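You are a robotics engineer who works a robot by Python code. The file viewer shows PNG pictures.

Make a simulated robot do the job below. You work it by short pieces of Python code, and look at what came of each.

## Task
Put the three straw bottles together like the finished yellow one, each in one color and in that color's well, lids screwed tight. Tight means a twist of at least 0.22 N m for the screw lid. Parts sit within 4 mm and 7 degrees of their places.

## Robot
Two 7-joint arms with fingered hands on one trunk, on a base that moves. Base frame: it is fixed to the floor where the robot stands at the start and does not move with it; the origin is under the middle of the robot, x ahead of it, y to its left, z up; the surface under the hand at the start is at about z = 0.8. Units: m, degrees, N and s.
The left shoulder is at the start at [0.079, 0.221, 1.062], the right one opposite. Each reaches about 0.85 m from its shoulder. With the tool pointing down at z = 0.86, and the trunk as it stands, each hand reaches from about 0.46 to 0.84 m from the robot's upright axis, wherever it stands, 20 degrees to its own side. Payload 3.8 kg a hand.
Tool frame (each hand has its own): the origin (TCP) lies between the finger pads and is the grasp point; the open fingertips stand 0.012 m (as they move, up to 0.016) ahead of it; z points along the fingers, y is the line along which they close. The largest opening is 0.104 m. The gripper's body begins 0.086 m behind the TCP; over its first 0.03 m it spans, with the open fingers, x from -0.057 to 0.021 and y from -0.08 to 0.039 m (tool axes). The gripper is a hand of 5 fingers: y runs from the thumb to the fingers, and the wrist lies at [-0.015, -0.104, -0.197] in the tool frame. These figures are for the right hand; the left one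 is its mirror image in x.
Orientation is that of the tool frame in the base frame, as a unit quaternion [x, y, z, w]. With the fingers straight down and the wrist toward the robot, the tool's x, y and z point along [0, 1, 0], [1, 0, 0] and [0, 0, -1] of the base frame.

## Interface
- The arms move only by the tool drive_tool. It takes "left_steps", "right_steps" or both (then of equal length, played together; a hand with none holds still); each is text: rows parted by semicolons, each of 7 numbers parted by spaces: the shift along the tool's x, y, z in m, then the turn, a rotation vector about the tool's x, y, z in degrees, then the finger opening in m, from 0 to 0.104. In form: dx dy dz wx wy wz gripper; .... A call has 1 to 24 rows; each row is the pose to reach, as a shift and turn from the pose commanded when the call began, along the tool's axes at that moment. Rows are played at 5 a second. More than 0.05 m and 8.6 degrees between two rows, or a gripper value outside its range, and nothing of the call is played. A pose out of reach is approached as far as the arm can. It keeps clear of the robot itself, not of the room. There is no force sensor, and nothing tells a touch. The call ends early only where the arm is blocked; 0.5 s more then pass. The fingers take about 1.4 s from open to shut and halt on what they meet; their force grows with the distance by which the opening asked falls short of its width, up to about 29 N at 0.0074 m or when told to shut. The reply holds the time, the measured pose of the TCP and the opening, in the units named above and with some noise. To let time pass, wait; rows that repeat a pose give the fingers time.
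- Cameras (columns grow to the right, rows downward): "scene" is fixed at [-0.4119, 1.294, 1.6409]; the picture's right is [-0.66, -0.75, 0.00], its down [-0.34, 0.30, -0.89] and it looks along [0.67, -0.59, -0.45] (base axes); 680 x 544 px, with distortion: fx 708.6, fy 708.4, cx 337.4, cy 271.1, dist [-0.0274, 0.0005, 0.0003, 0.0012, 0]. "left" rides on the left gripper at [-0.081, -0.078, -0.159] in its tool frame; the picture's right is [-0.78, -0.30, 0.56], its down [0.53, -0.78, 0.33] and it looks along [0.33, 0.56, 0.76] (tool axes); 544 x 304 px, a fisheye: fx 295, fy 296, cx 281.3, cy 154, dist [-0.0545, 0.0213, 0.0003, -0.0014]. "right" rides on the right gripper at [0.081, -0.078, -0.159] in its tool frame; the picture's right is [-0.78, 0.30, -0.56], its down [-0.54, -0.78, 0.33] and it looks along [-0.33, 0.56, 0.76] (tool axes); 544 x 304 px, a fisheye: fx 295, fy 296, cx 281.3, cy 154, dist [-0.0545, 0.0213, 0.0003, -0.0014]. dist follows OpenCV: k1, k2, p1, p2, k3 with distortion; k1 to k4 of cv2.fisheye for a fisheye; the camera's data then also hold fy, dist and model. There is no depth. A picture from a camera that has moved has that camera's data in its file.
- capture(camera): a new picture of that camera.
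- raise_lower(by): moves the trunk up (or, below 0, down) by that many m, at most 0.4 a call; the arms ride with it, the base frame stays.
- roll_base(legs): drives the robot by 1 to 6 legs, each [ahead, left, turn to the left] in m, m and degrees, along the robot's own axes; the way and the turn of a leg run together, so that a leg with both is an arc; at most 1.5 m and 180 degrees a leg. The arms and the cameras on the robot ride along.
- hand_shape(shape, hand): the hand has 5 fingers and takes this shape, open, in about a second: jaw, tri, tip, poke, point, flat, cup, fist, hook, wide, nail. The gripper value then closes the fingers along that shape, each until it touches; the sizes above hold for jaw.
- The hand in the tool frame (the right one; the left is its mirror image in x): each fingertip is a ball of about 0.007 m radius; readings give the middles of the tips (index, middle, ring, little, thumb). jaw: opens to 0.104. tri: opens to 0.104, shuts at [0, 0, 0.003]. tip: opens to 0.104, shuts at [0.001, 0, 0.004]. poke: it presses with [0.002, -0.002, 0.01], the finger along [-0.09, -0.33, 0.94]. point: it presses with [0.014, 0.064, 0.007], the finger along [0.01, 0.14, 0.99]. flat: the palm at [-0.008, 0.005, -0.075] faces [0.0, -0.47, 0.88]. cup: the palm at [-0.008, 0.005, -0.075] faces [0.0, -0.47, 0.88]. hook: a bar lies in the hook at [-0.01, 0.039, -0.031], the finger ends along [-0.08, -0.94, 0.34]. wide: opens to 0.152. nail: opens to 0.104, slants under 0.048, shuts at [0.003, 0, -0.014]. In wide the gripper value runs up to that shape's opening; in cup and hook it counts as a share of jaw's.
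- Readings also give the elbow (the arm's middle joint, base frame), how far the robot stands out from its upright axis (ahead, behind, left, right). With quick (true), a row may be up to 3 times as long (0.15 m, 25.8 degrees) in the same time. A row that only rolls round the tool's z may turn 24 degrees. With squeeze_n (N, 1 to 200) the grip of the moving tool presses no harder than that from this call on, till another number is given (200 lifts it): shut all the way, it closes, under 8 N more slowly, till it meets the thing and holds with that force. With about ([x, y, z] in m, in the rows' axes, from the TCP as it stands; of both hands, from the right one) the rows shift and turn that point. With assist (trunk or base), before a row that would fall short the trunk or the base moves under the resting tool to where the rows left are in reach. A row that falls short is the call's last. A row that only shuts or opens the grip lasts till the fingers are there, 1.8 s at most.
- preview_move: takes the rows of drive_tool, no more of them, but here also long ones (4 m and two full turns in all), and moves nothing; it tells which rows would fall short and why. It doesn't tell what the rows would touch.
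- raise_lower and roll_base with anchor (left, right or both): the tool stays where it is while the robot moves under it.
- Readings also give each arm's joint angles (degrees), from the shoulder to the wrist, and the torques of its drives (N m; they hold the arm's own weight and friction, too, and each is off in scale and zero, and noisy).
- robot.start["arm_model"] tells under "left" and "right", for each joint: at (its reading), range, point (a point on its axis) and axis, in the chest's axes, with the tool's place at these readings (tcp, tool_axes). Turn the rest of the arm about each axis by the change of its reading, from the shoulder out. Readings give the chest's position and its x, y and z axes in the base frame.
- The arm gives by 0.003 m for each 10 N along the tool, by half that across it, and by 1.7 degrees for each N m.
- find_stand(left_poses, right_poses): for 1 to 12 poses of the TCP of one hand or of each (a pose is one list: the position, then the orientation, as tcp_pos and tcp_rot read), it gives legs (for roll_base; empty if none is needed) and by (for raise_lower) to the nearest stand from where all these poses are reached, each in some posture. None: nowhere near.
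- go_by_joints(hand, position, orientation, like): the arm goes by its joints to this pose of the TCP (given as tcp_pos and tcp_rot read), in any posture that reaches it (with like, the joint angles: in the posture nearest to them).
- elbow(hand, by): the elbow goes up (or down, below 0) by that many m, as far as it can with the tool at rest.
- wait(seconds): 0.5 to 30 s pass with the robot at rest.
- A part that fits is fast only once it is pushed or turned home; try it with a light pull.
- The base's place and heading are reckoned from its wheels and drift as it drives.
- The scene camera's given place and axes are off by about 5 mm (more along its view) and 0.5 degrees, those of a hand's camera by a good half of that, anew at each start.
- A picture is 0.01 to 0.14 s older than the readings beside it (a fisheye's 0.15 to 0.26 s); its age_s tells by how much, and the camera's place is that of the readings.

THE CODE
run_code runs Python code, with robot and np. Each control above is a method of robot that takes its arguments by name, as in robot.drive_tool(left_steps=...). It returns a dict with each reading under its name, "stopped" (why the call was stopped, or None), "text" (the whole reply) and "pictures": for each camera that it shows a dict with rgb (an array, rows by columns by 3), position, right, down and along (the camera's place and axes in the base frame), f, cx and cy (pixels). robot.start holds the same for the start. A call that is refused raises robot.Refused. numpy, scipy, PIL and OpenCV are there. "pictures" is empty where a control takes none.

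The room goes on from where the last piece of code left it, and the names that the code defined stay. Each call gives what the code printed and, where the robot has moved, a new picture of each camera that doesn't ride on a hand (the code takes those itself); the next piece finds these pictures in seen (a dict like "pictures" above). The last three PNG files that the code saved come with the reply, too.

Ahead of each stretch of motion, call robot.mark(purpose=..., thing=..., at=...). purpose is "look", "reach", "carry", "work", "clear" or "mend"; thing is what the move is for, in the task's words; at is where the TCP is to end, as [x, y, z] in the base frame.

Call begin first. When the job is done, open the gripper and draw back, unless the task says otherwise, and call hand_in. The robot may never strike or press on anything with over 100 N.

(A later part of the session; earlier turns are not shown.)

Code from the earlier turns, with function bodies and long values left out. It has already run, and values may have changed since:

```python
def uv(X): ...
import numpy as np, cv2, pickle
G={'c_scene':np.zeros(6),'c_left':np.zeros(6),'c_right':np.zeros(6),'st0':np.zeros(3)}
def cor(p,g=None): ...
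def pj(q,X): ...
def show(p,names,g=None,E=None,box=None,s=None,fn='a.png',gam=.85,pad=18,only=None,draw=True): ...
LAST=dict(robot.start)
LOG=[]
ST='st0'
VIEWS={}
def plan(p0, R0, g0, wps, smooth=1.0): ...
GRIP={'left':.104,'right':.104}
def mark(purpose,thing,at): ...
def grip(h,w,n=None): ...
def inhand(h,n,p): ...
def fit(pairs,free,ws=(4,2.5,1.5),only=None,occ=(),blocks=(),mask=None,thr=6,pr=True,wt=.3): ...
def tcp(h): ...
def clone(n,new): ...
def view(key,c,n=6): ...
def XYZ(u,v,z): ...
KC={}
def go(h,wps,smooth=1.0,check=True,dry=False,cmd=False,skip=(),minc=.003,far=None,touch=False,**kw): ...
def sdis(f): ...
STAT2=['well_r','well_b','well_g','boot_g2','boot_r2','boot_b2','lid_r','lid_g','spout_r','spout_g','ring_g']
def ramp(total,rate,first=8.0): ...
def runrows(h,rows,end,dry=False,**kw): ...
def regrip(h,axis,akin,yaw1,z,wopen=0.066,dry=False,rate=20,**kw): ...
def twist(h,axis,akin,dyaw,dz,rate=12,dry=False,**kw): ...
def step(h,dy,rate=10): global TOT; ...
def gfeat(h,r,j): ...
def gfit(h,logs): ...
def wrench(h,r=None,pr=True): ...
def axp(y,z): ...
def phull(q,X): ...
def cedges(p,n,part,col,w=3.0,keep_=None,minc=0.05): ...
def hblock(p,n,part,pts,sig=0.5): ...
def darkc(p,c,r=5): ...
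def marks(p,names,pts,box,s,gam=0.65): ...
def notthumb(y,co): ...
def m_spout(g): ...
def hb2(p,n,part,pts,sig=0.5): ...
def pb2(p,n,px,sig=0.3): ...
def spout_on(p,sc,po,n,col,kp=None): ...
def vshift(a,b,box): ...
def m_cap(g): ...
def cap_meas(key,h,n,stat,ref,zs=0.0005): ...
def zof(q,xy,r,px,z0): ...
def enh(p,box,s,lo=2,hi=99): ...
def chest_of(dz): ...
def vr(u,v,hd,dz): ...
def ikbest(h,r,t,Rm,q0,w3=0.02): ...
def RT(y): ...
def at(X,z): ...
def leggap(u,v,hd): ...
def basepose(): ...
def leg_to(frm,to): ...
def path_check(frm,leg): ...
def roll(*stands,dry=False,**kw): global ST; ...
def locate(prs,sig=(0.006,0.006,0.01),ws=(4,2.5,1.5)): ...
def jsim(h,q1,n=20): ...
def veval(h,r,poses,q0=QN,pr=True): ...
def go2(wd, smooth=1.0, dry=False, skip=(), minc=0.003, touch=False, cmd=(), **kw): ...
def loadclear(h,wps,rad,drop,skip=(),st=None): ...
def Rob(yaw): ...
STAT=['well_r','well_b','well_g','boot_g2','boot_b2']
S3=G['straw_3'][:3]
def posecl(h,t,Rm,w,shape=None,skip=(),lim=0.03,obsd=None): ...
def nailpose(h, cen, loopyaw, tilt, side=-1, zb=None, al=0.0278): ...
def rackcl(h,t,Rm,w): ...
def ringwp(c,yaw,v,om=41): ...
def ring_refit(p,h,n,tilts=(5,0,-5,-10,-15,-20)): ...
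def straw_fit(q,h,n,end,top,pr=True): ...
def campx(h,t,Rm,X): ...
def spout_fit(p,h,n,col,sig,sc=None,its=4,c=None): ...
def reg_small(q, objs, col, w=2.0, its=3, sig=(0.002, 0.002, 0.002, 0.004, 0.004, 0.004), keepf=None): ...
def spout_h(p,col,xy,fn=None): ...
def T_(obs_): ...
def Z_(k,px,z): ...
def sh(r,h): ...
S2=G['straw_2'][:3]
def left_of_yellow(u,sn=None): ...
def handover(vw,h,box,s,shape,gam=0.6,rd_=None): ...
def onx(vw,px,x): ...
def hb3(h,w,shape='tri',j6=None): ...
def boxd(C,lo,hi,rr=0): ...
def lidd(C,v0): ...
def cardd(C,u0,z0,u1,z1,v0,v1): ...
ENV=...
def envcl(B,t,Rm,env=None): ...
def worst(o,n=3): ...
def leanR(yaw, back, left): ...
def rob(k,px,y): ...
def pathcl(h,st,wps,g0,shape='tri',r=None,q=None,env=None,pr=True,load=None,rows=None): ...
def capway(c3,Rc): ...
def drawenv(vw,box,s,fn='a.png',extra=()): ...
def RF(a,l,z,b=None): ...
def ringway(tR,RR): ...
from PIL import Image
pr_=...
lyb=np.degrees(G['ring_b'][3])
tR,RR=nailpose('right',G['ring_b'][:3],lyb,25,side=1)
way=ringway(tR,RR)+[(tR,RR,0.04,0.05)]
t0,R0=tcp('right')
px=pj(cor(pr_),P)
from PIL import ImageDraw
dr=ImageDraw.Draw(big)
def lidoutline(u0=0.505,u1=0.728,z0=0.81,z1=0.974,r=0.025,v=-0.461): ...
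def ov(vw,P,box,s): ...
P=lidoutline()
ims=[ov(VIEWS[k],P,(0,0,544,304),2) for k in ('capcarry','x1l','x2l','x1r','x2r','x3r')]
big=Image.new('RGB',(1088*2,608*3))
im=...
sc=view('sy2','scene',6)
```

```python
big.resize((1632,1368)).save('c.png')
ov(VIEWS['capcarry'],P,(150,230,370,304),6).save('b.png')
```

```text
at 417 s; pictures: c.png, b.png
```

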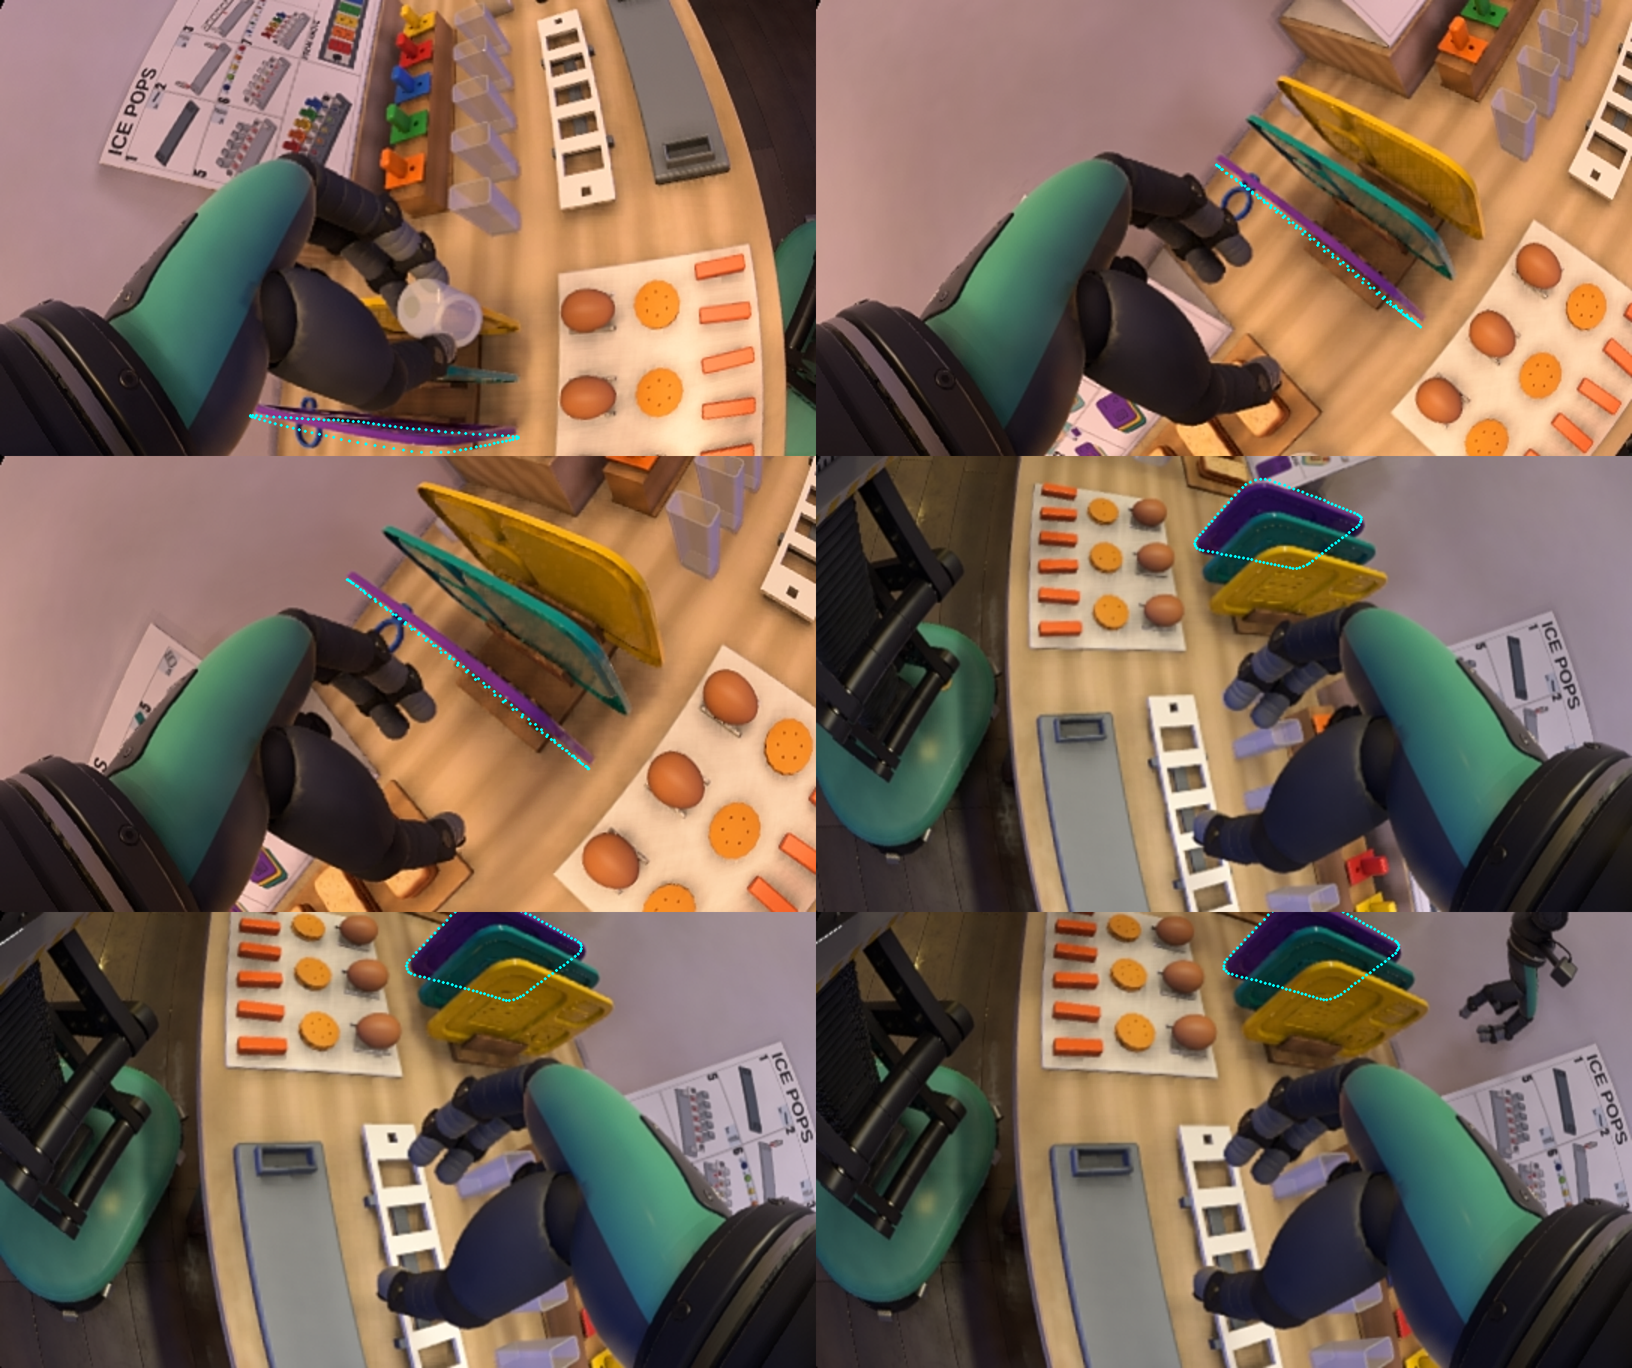

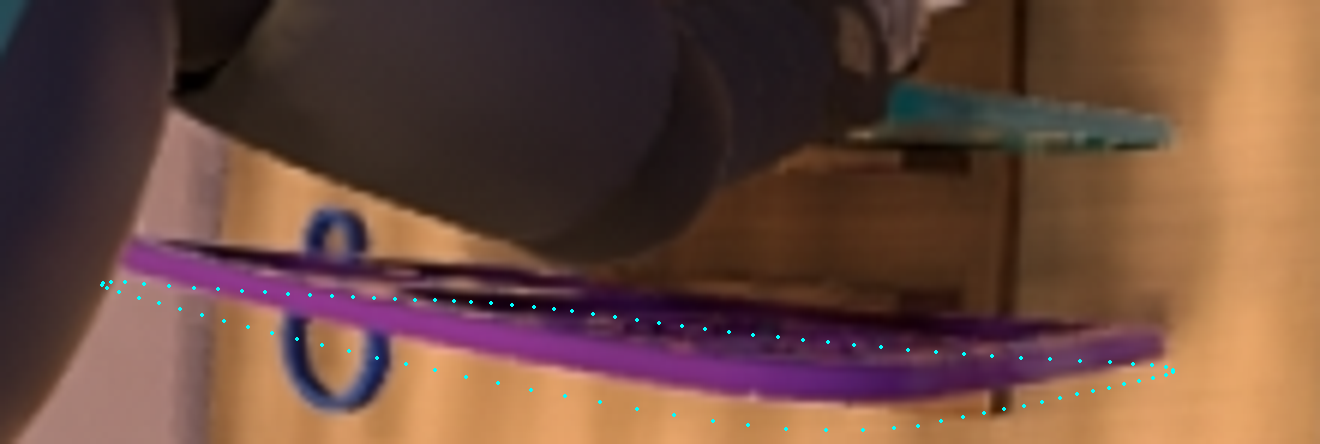

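```python
def lidd2(C,v0,u1=0.74,z1=0.976,r=0.022):
    d=np.maximum(np.maximum(np.array([0.53,0.835])-C[:,[0,2]],C[:,[0,2]]-np.array([u1-r,z1-r])),0)
    return np.hypot(np.maximum(np.linalg.norm(d,axis=1)-r,0),np.maximum(abs(C[:,1]-v0)-0.006,0))
for v0 in (-0.467,-0.470):
    env=dict(ENV); env['purple']=lambda C,v0=v0:lidd2(C,v0)
    pathcl('right',(t0,R0),way[2:],GRIP['right'],'nail',env=env)
    print(worst(envcl(hb3('right',0.043,'nail'),t0,R0,env)))
ims=[ov(VIEWS['x1r'],P,(240,5,390,90),7),ov(VIEWS['x2r'],P,(260,0,410,85),7),ov(VIEWS['y1r'],P,(290,219,440,304),7)]
big=Image.new('RGB',(1050,595*3))
for i,im in enumerate(ims): big.paste(im,(0,i*595))
big.save('a.png')
```

```text
9 rows [(7, 'purple', 'neck', 7), (10, 'card3', 'cam', 8), (27, 'wall', 'finger', 6), (48, 'sandw', 'cam', 9)] q [  94.   58. -109.   51.   61.  -42.   28.] elbow [ 0.404 -0.461  1.088] ikerr 0.0003
[(20, 'purple', 'thumb'), (29, 'wall', 'finger'), (55, 'card3', 'cam')]
   9 rows [(9, 'purple', 'neck', 8), (10, 'card3', 'cam', 8), (27, 'wall', 'finger', 6), (48, 'sandw', 'cam', 9)] q [  94.   58. -109.   51.   61.  -42.   28.] elbow [ 0.404 -0.461  1.088] ikerr 0.0003
[(21, 'purple', 'thumb'), (29, 'wall', 'finger'), (55, 'card3', 'cam')]
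at 417 s; pictures: a.png
```

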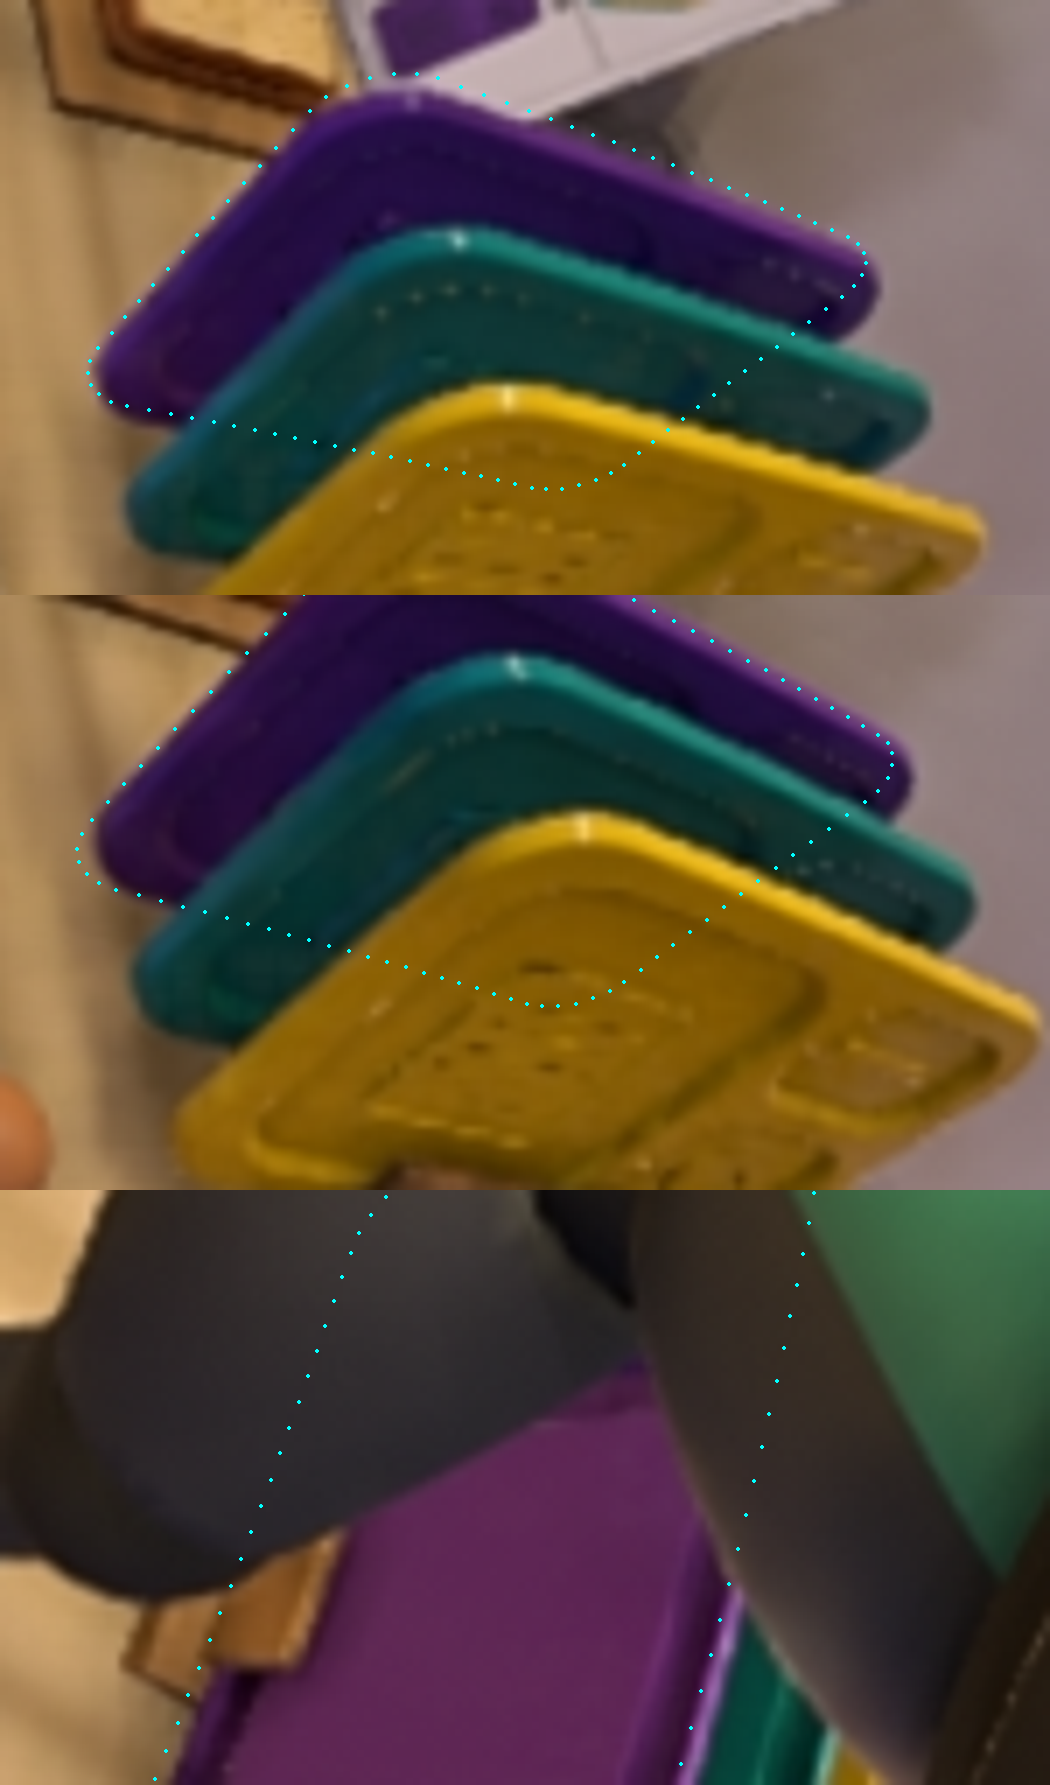

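```python
ENV['purple']=lambda C:lidd2(C,-0.470)
r=go('right',way[2:3],skip=('wall',),far=False,squeeze_n=5)
pr_=view('y3r','right',6)
old=G['ring_b'].copy()
E=fit([(pr_,['ring_b'])],{'ring_b':(None,[0.004,0.004,0,0.1,0,0])},ws=(4,2.5,1.5),wt=0.1)
show(pr_,['ring_b'],E=E,fn='b.png',pad=30)
drawenv(pr_,(0,0,544,304),2.5,'a.png')
sc=view('sy3','scene',6)
ov(sc,P,(550,110,680,260),7).save('c.png')
print(LAST['right_fingertips'])
```

```text
clear: {} elbow end [ 0.229 -0.581  1.097] q [  97.   59. -109.   54.   61.  -44.   27.] ikerr 0.0003
right t=418.6 tcp [ 0.6296 -0.7005  0.816 ] yaw -13.65 tilt [ -5.64 -23.54] grip 0.0409 q [99.3, 59.5, -112.3, 54.0, 62.3, -43.5, 27.2] tq [14.64, -0.66, 6.05, -2.64, -0.47, 0.48, -0.03]
   actual-aim uvz mm [-0.3 -0.5 -0.2] deg [ 0.02 -0.08  0.14] | actual-cmd [-0.3 -0.5 -0.2] [ 0.02 -0.08  0.14] elbow [0.2292, -0.5799, 1.1011]
med res 0.153 n 135
ring_b [ 0.6364 -0.6696  0.8002] [-103.4    0.     0. ] moved [-0.9  0.   0. ] sd [0.15 0.11 0.  ] [0.48 0.   0.  ]
[[0.0008, 0.0272, -0.0135], [-0.0088, -0.0045, -0.047], [-0.0254, -0.0072, -0.0551], [-0.0366, -0.0082, -0.061], [0.001, -0.0282, -0.0148]]
at 419 s; pictures: scene, b.png, a.png, c.png
```

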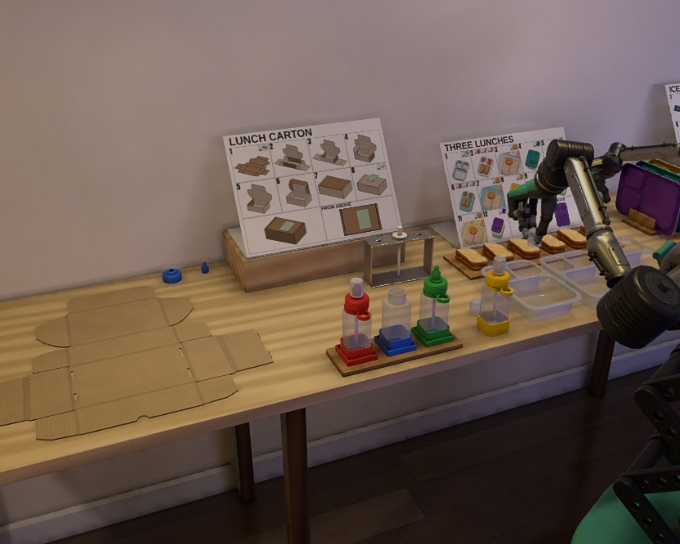

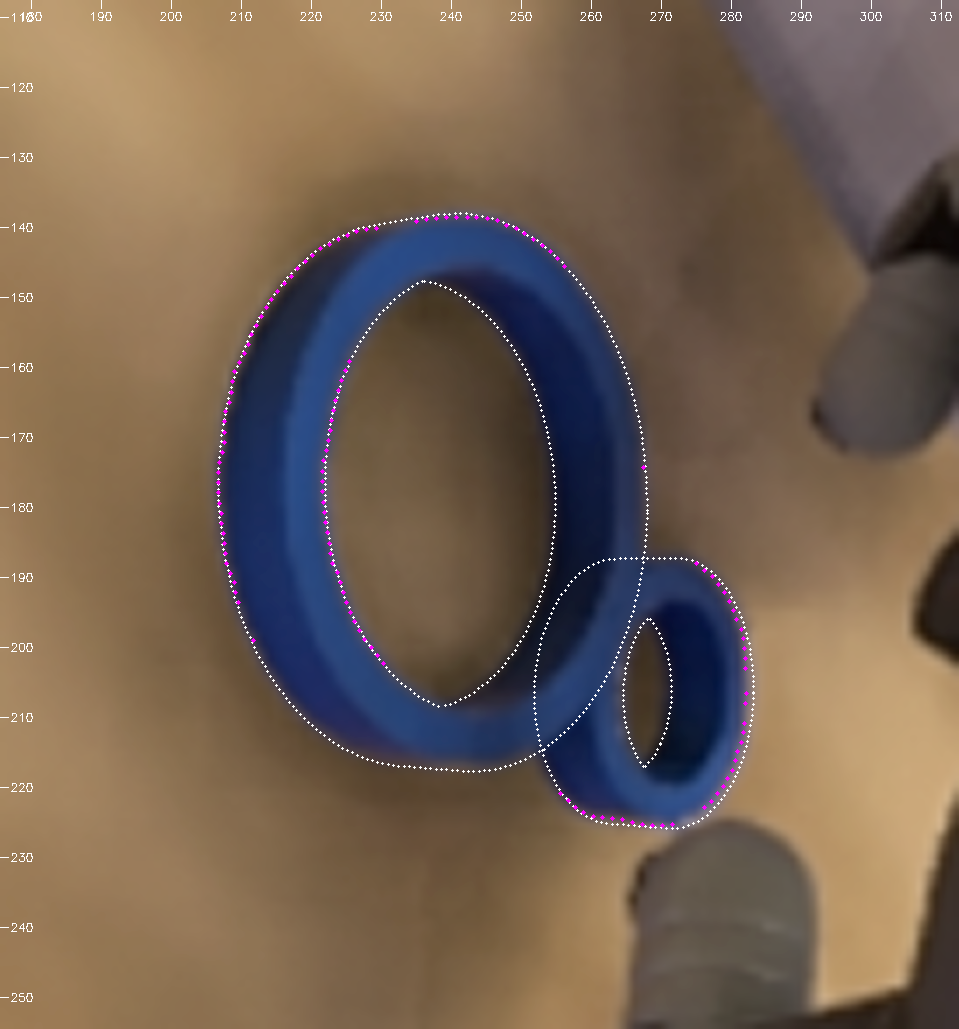

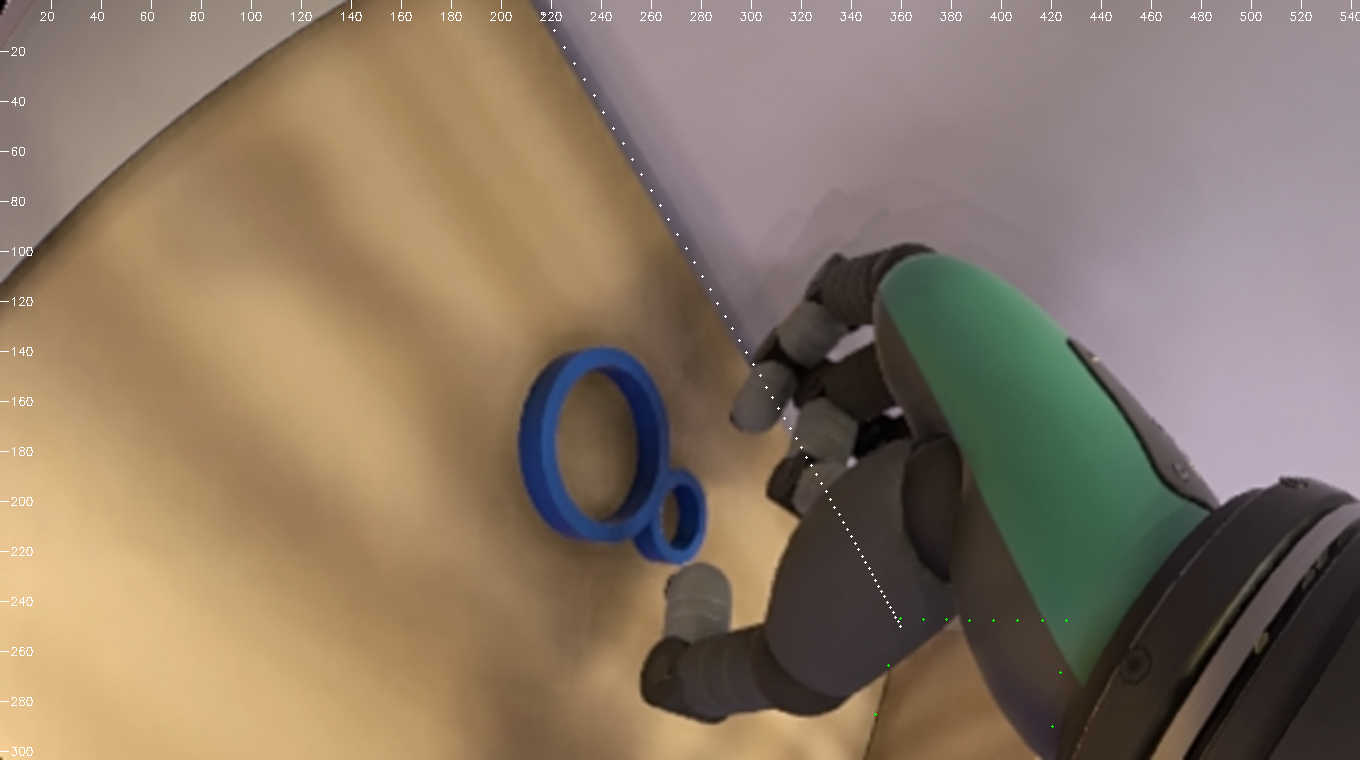

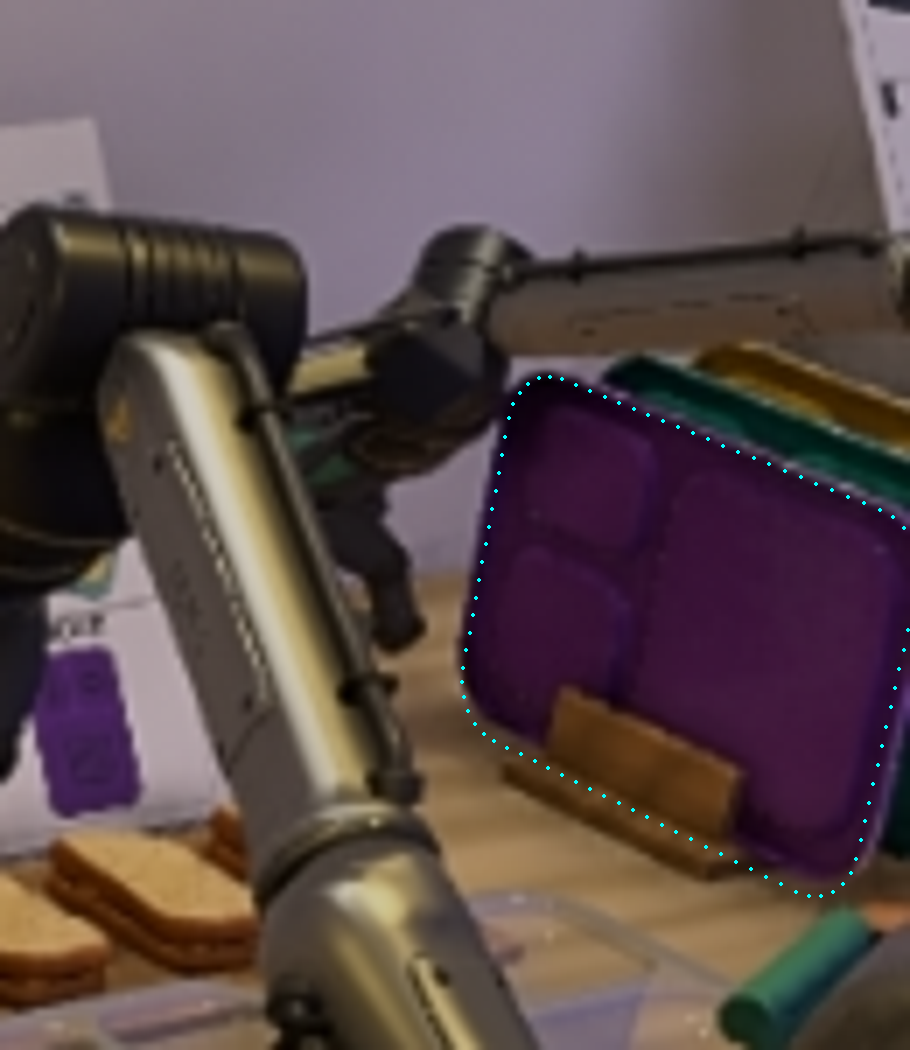

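```python
keepb=G['ring_b'].copy()
E=fit([(pr_,['ring_b'])],{'ring_b':(None,[0.004,0.004,0.004,0.1,0,0])},ws=(3,2.5,1.5),wt=0.1,thr=3)
G['ring_b']=keepb.copy()
E=fit([(VIEWS['y2r'],['ring_b'])],{'ring_b':(None,[0.004,0.004,0.004,0.1,0,0])},ws=(3,2.5,1.5),wt=0.1,thr=3)
G['ring_b']=keepb.copy()
E=fit([(pr_,['ring_b']),(VIEWS['y2r'],['ring_b'])],{'ring_b':(None,[0.004,0.004,0.004,0.1,0,0])},ws=(3,2.5,1.5),wt=0.1,thr=3)
print(G['d_ring'])
print(G['c_right'],G['c_left'])
```

```text
med res 0.157 n 134
ring_b [ 0.6364 -0.6696  0.8002] [-103.41    0.      0.  ] moved [-0.  0.  0.] sd [0.15 0.11 4.  ] [0.48 0.   0.  ]
med res 0.103 n 195
ring_b [ 0.6374 -0.6696  0.8002] [-103.79    0.      0.  ] moved [ 0.9 -0.   0. ] sd [0.12 0.12 4.  ] [0.41 0.   0.  ]
med res 0.203 n 323
ring_b [ 0.6372 -0.6696  0.8002] [-103.89    0.      0.  ] moved [0.8 0.  0. ] sd [0.12 0.09 4.  ] [0.37 0.   0.  ]
[0.0246 0.0195 0.0074 0.035  0.0135 0.0091]
[-0.001   0.0021 -0.0038  0.0017  0.0047 -0.0037] [ 0.002   0.0006 -0.0001 -0.0004 -0.002  -0.0035]
at 419 s; pictures: none, as the robot has not moved
```

```python
print(sdis(clone)); clone('ring_b','ring_bh')
for prs in ([pr_],[VIEWS['y2r']],[pr_,VIEWS['y2r']]):
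    G['ring_bh']=G['ring_b'].copy()
    E=fit([(x,['ring_bh']) for x in prs],{'ring_bh':(None,[0.004,0.004,0.004,0.1,0,0])},ws=(3,2.5,1.5),wt=0.1,thr=3)
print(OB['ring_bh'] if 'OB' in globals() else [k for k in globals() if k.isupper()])
```

```text
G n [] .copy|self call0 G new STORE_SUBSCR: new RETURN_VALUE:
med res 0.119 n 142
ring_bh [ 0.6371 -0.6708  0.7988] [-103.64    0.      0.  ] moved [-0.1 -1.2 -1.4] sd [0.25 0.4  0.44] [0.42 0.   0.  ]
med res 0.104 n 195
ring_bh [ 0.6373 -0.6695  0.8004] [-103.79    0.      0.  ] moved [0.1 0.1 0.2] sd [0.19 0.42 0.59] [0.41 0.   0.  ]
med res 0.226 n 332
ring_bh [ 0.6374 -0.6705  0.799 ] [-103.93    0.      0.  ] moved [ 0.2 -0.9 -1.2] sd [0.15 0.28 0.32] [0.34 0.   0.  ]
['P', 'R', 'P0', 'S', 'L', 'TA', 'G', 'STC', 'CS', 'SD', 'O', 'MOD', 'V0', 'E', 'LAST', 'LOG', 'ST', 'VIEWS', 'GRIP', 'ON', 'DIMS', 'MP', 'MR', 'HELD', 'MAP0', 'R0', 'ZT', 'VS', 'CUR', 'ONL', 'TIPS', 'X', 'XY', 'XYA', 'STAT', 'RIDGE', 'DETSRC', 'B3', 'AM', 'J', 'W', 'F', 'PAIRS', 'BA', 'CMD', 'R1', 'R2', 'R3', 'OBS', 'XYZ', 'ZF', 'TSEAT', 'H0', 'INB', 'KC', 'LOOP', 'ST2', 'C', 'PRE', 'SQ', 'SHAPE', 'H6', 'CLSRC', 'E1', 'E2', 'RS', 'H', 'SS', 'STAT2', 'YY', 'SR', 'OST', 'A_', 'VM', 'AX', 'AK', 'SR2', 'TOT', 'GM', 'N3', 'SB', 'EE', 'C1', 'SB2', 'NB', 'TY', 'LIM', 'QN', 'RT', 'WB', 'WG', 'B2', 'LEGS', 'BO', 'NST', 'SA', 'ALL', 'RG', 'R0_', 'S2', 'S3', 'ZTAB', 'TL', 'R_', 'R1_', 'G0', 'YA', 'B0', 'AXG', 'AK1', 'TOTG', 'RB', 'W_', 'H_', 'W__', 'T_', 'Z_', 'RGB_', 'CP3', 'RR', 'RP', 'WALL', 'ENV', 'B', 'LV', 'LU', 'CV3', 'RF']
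at 419 s; pictures: none, as the robot has not moved
```

```python
G['ring_bh']=np.r_[0.6370,-0.6704,0.7994,np.radians(-103.65),0,0]
tR,RR=nailpose('right',G['ring_bh'][:3],-103.65,25,side=1)
mark('reach','blue ring',tR)
r=go('right',[(tR,RR,None,0.045)],skip=('wall',),far=False,squeeze_n=5,touch=True)
q_=view('y4r','right',4)
show(q_,['ring_bh'],fn='b.png',pad=30)
print(LAST['right_fingertips'])
t_,R_=tcp('right'); ft=np.array(LAST['right_fingertips']); print('tips uvz',[uv(t_+R_@ft[i]) for i in (0,4)],'ring',uv(G['ring_bh'][:3]))
```

```text
clear: {} elbow end [ 0.234 -0.575  1.09 ] q [  96.   58. -113.   51.   63.  -41.   28.] ikerr 0.0001
right t=420.0 tcp [ 0.6295 -0.7018  0.7947] yaw -13.67 tilt [ -5.38 -23.59] grip 0.0412 q [96.1, 58.1, -112.0, 51.6, 62.0, -40.8, 28.5] tq [13.39, 0.56, 4.81, -1.53, -0.18, 0.26, 0.06]
   actual-aim uvz mm [0.  1.  1.3] deg [ 0.06 -0.38 -0.02] | actual-cmd [-0.2  0.7  1.1] [ 0.07 -0.43  0.07] elbow [0.2336, -0.5783, 1.0942]
[[0.0008, 0.0272, -0.0135], [-0.0088, -0.0045, -0.047], [-0.0254, -0.0072, -0.0551], [-0.0366, -0.0082, -0.061], [0.001, -0.0282, -0.0148]]
tips uvz [array([ 0.8461, -0.4571,  0.8068]), array([ 0.7908, -0.461 ,  0.8075])] ring [ 0.8168 -0.4336  0.7994]
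at 420 s; pictures: scene, b.png
```

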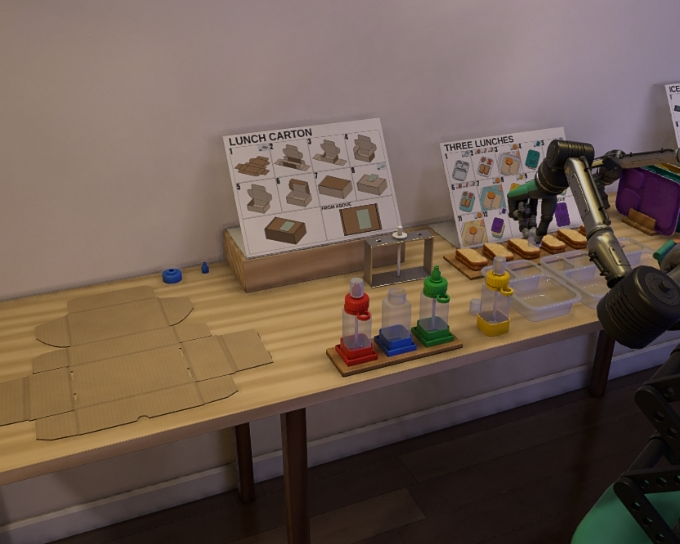

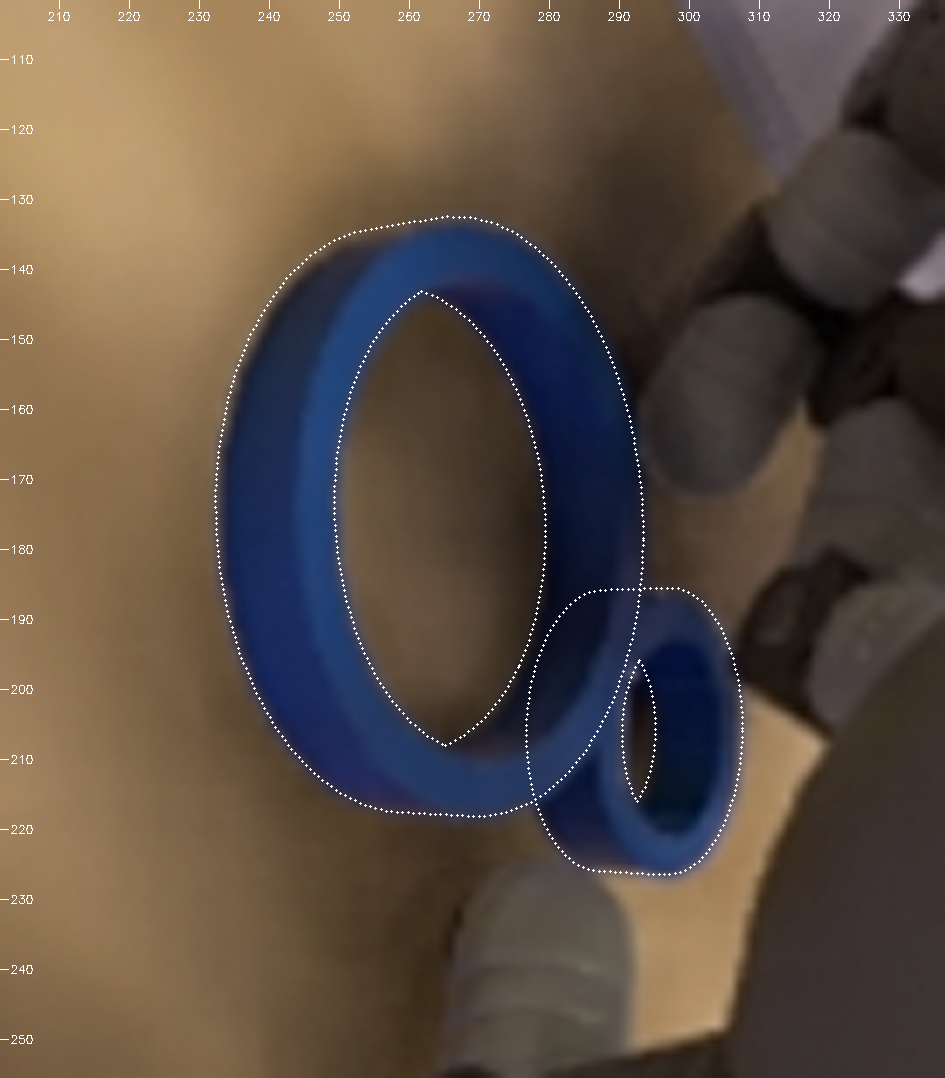

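```python
r=grip('right',0.0,5)
q_=view('y5r','right',6); q_.pop('hm',None)
E=fit([(q_,['ring_bh'])],{'ring_bh':(None,[0.004,0.004,0.002,0.1,0.05,0.05])},ws=(4,2.5,1.5),wt=0.1,thr=3)
inhand('right','ring_bh',q_)
show(q_,['ring_bh'],E=E,fn='b.png',pad=30)
print(LAST['right_fingertips'],LAST['right_grip_width'])
```

```text
right t=421.3 tcp [ 0.6303 -0.7013  0.7966] yaw -13.68 tilt [ -5.35 -23.51] grip 0.0193 q [96.2, 58.1, -111.9, 51.5, 62.1, -40.9, 28.4] tq [11.57, 0.06, 4.51, -1.81, -0.03, -0.15, 0.02]
[[0.003, 0.0158, -0.014], [-0.0088, -0.0045, -0.047], [-0.0254, -0.0072, -0.0551], [-0.0366, -0.0082, -0.061], [0.0031, -0.018, -0.0159]]
med res 0.096 n 101
ring_bh [ 0.6381 -0.6691  0.8005] [-104.07    0.04    0.49] moved [1.1 1.3 1.1] sd [0.82 1.18 1.  ] [1.2  0.63 1.02]
in hand ring_bh [ 0.0284 -0.     -0.0174] yaw -90.42 axis [-24.04   0.89]
[[0.003, 0.0158, -0.014], [-0.0088, -0.0045, -0.047], [-0.0254, -0.0072, -0.0551], [-0.0366, -0.0082, -0.061], [0.0031, -0.018, -0.0159]] 0.0193
at 421 s; pictures: scene, b.png
```

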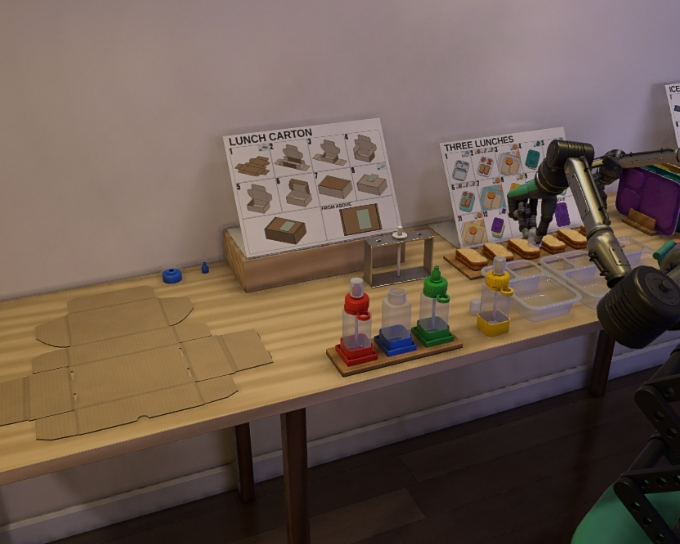

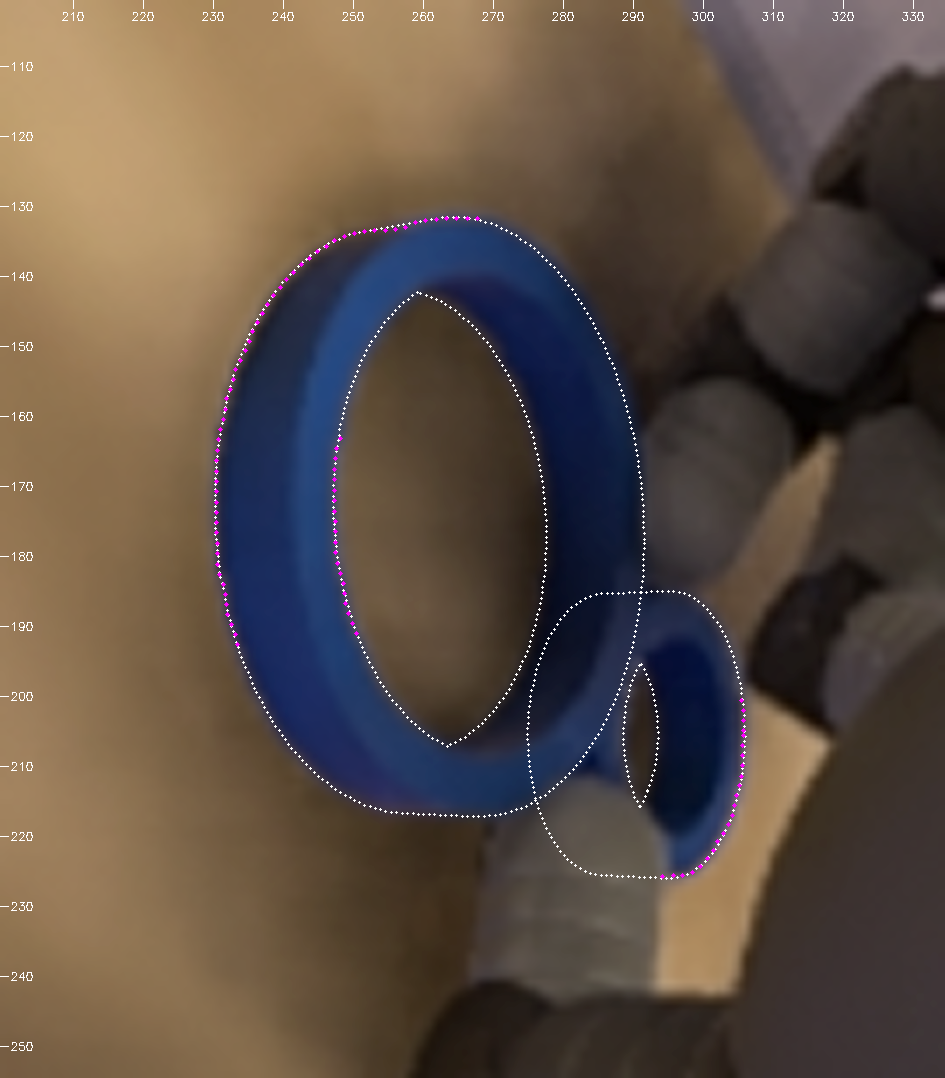

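```python
print(type(LOG),len(LOG),type(LOG[0]))
for x in LOG:
    try:
        if x.get('left_shape')=='nail' or x.get('right_shape')=='nail':
            h='left' if x.get('left_shape')=='nail' else 'right'
            print(x['clock'],h,x[h+'_tcp_pos'],x[h+'_grip_width'],x[h+'_fingertips'][0],x[h+'_fingertips'][4])
    except Exception as e: print(e); break
```

```text
<class 'list'> 169 <class 'dict'>
97.1 left [0.6057, 0.2574, 0.8303] 0.0993 [0.0005, 0.057, 0.0032] [0.0001, -0.0592, 0.002]
104.0 left [0.6066, 0.2607, 0.8217] 0.0423 [-0.0014, 0.0281, -0.0142] [-0.0011, -0.0284, -0.015]
105.5 left [0.6052, 0.2592, 0.7936] 0.0421 [-0.0014, 0.0281, -0.0142] [-0.0011, -0.0284, -0.015]
106.8 left [0.605, 0.259, 0.7939] 0.0165 [-0.0028, 0.013, -0.0136] [-0.0018, -0.0177, -0.0146]
108.1 left [0.6042, 0.259, 0.8078] 0.0144 [-0.0031, 0.0137, -0.0131] [-0.0028, -0.0174, -0.0144]
112.0 left [0.4732, 0.4603, 0.945] 0.0151 [-0.0026, 0.0129, -0.0137] [-0.0021, -0.0175, -0.0149]
113.2 left [0.4706, 0.4591, 0.938] 0.0151 [-0.0026, 0.0129, -0.0137] [-0.0021, -0.0175, -0.0149]
115.4 left [0.4704, 0.4577, 0.9143] 0.0151 [-0.0026, 0.0129, -0.0137] [-0.0021, -0.0175, -0.0149]
117.2 left [0.472, 0.458, 0.9137] 0.044 [-0.0014, 0.0282, -0.0149] [-0.0009, -0.03, -0.0146]
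118.7 left [0.4703, 0.4599, 0.9733] 0.044 [-0.0014, 0.0282, -0.0149] [-0.0009, -0.03, -0.0146]
281.9 left [0.6261, 0.5845, 1.0402] 0.0974 [-0.0006, 0.0574, 0.0034] [0.0004, -0.0598, 0.0024]
287.4 left [0.6268, 0.5845, 1.0404] 0.0921 [-0.0011, 0.0584, 0.0018] [0.0004, -0.0598, 0.0024]
294.8 left [0.6177, 0.1109, 0.8167] 0.043 [-0.0017, 0.0279, -0.0143] [-0.0013, -0.0288, -0.0145]
296.1 left [0.6239, 0.1074, 0.7939] 0.043 [-0.0017, 0.0279, -0.0143] [-0.0013, -0.0288, -0.0145]
298.2 left [0.6238, 0.1069, 0.7944] 0.0168 [-0.0028, 0.014, -0.0134] [-0.0026, -0.018, -0.015]
301.7 left [0.5481, 0.211, 0.9812] 0.0143 [-0.0028, 0.0146, -0.0133] [-0.002, -0.017, -0.0142]
306.7 left [0.4194, 0.2777, 0.9487] 0.0144 [-0.0029, 0.0134, -0.0146] [-0.0021, -0.0165, -0.0143]
307.9 left [0.4189, 0.2793, 0.9427] 0.0144 [-0.0029, 0.0134, -0.0146] [-0.0021, -0.0165, -0.0143]
309.9 left [0.4185, 0.2779, 0.9182] 0.0144 [-0.0029, 0.0134, -0.0146] [-0.0021, -0.0165, -0.0143]
311.2 left [0.4185, 0.278, 0.9184] 0.0353 [-0.0024, 0.024, -0.014] [-0.0018, -0.0256, -0.0145]
316.5 left [0.551, 0.5879, 0.8607] 0.0672 [0.0004, 0.041, 0.0013] [0.0, -0.0403, 0.0002]
410.1 right [0.4269, -0.3691, 1.0695] 0.0907 [0.0001, 0.0577, 0.002] [-0.0004, -0.058, 0.0008]
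412.1 right [0.4274, -0.3694, 1.0693] 0.0907 [0.0001, 0.0577, 0.002] [0.0, -0.0605, 0.0012]
417.0 right [0.6266, -0.7033, 0.8845] 0.0433 [0.0013, 0.0277, -0.0136] [0.0008, -0.0293, -0.0149]
418.6 right [0.6254, -0.7134, 0.8166] 0.0409 [0.0008, 0.0272, -0.0135] [0.001, -0.0282, -0.0148]
420.0 right [0.6252, -0.7146, 0.7948] 0.0412 [0.0008, 0.0272, -0.0135] [0.001, -0.0282, -0.0148]
421.3 right [0.626, -0.7136, 0.7974] 0.0193 [0.003, 0.0158, -0.014] [0.0031, -0.018, -0.0159]
at 421 s; pictures: none, as the robot has not moved
```

```python
mark('carry','blue ring',at(tR,tR[2]+0.03))
wps=[(tR+[0,0,0.004],RR,None,0.008),(tR+[0,0,0.032]+XYZ(0,0.002,0),RR,None,0.04)]
rows=plan(*KC['right'],GRIP['right'],wps,1.0); print(rows.round(4))
r=go('right',wps,skip=('wall',),far=True,touch=True)
q_=view('y6r','right',6); q_.pop('hm',None)
E=ring_refit(q_,'right','ring_bh',tilts=(0,-5,-10,-15,-20,-25))
show(q_,['ring_bh'],E=E,fn='b.png',pad=30)
print(LAST['right_fingertips'],LAST['right_grip_width'])
```

```text
[[-0.0001 -0.     -0.0001 -0.0029  0.0002 -0.0021  0.    ]
 [-0.0005 -0.0001 -0.0009 -0.0225  0.0018 -0.0167  0.    ]
 [-0.0012 -0.0001 -0.0022 -0.0541  0.0044 -0.0401  0.    ]
 [-0.0025 -0.0002 -0.005  -0.0785  0.0063 -0.0582  0.    ]
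 [-0.0048 -0.0002 -0.0109 -0.0844  0.0068 -0.0625  0.    ]
 [-0.0075 -0.0001 -0.0179 -0.0845  0.0068 -0.0626  0.    ]
 [-0.0101 -0.0001 -0.0248 -0.0845  0.0068 -0.0626  0.    ]
 [-0.0117 -0.0001 -0.029  -0.0845  0.0068 -0.0626  0.    ]
 [-0.0119 -0.0001 -0.0296 -0.0845  0.0068 -0.0626  0.    ]]
   clear: {} elbow end [ 0.228 -0.582  1.103] q [ 100.   60. -112.   54.   63.  -45.   26.] ikerr 0.0001
right t=423.4 tcp [ 0.6304 -0.7005  0.8258] yaw -13.65 tilt [ -5.63 -23.56] grip 0.0164 q [99.5, 60.1, -110.5, 54.7, 61.7, -44.9, 26.2] tq [14.96, -0.78, 6.36, -2.6, -0.42, 0.39, 0.01]
   actual-aim uvz mm [0.5 0.5 0.3] deg [-0.  -0.1  0. ] | actual-cmd [0.5 0.5 0.3] [-0.  -0.1  0. ] elbow [0.2272, -0.5847, 1.1001]
0 230 218 0.41 [-102.2  -16.9   -2.9]
-5 229 217 0.4 [-102.2  -17.    -2.9]
-10 230 220 0.41 [-102.2  -17.1   -2.9]
-15 229 218 0.42 [-102.2  -17.1   -3. ]
-20 230 218 0.42 [-102.3  -17.2   -3. ]
-25 229 218 0.46 [-102.3  -17.3   -3. ]
in hand ring_bh [ 0.0292 -0.0011 -0.0077] yaw -89.49 axis [-8.96 -6.67]
[[0.0025, 0.0135, -0.0139], [-0.0091, -0.0037, -0.0539], [-0.0252, -0.006, -0.0615], [-0.0359, -0.0072, -0.066], [0.0032, -0.0167, -0.0153]] 0.0164
at 423 s; pictures: scene, b.png
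```

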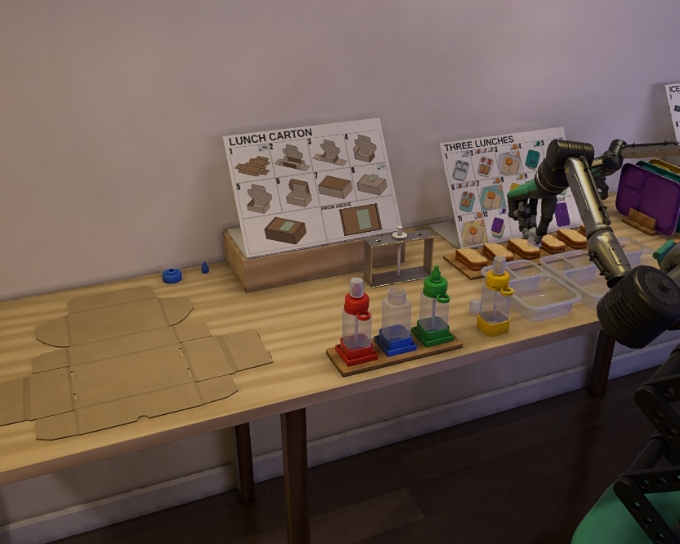

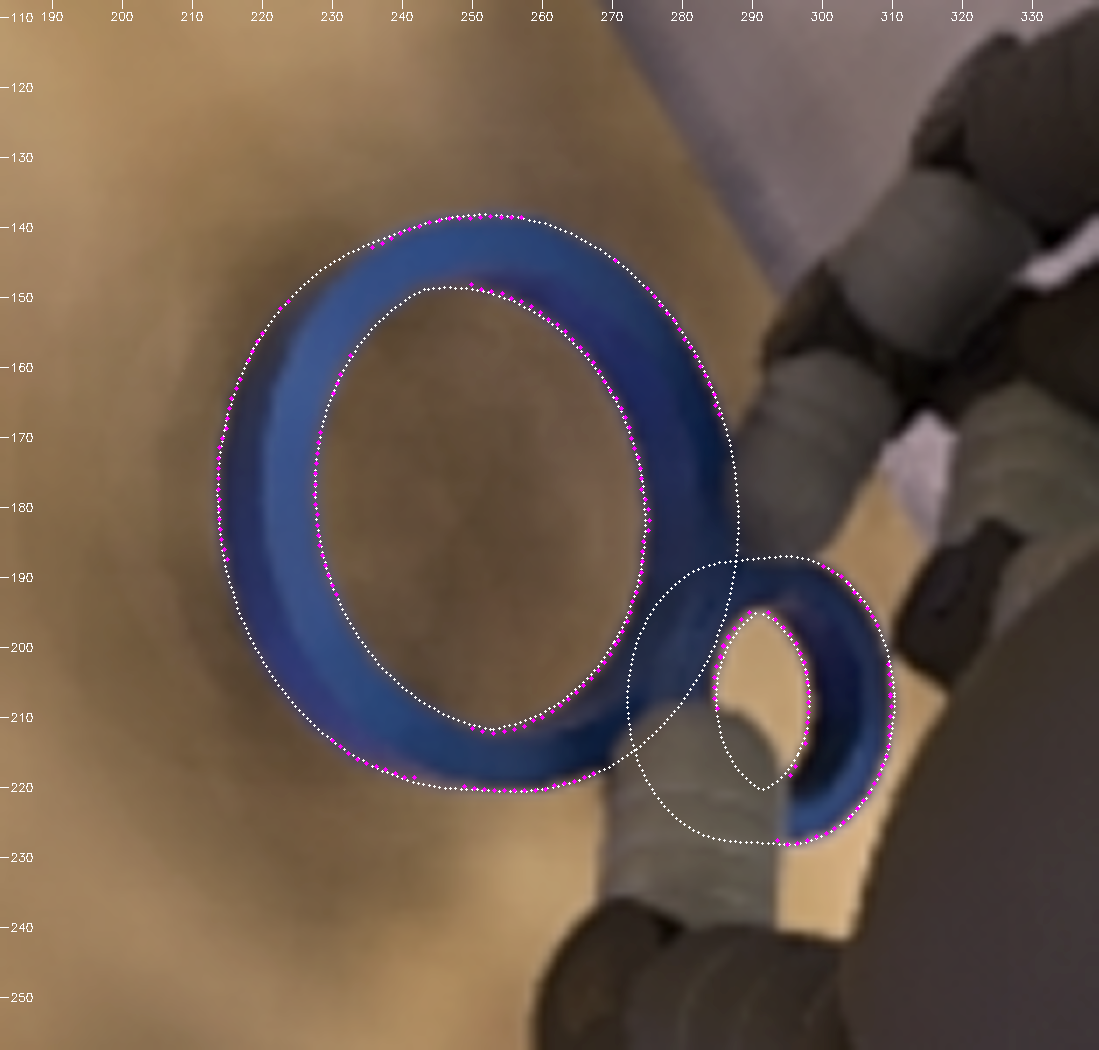

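```python
STenv=G[ST].copy()
pl_=view('y6l','left',6)
names=['well_r','well_b','well_g','boot_g2','boot_b2','lid_y','ring_y','boot_y','cap_2','straw_2']
show(pl_,names+['lid_g2','spout_g2','ring_g2'],box=(130,110,400,304),s=5,fn='a.png')
print(STAT,STAT2 if 'STAT2' in globals() else '',S2,S3)
print(G['spout_g2'],G['lid_g2'],G['cap_r2'],G['spout_r2'])
for yaw in (-10,10,30,50):
    veval('left',LAST,[(yaw,at(G['spout_g2'][:3],0.972),RT(yaw))],q0=np.array(LAST['left_joint angles']))
```

```text
['well_r', 'well_b', 'well_g', 'boot_g2', 'boot_b2'] ['well_r', 'well_b', 'well_g', 'boot_g2', 'boot_r2', 'boot_b2', 'lid_r', 'lid_g', 'spout_r', 'spout_g', 'ring_g'] [0.6972 0.1204 0.92  ] [0.6777 0.0689 0.9199]
[0.4383 0.281  0.956  0.     0.     0.    ] [ 0.4383  0.281   0.9301  0.      0.0007 -0.0003] [0.4968 0.4516 0.9559 0.     0.     0.    ] [ 0.4968  0.4516  0.9559 -0.004  -0.0071  0.0029]
   left -10 [ 95  82 -76  99 102 -64 -19] 
   left 10 [ 95  84 -76 108  86 -62  10] 
   left 30 [ 96  83 -76 113  71 -69  38] 
   left 50 [ 96  79 -76 115  61 -81  62]
at 423 s; pictures: a.png
```

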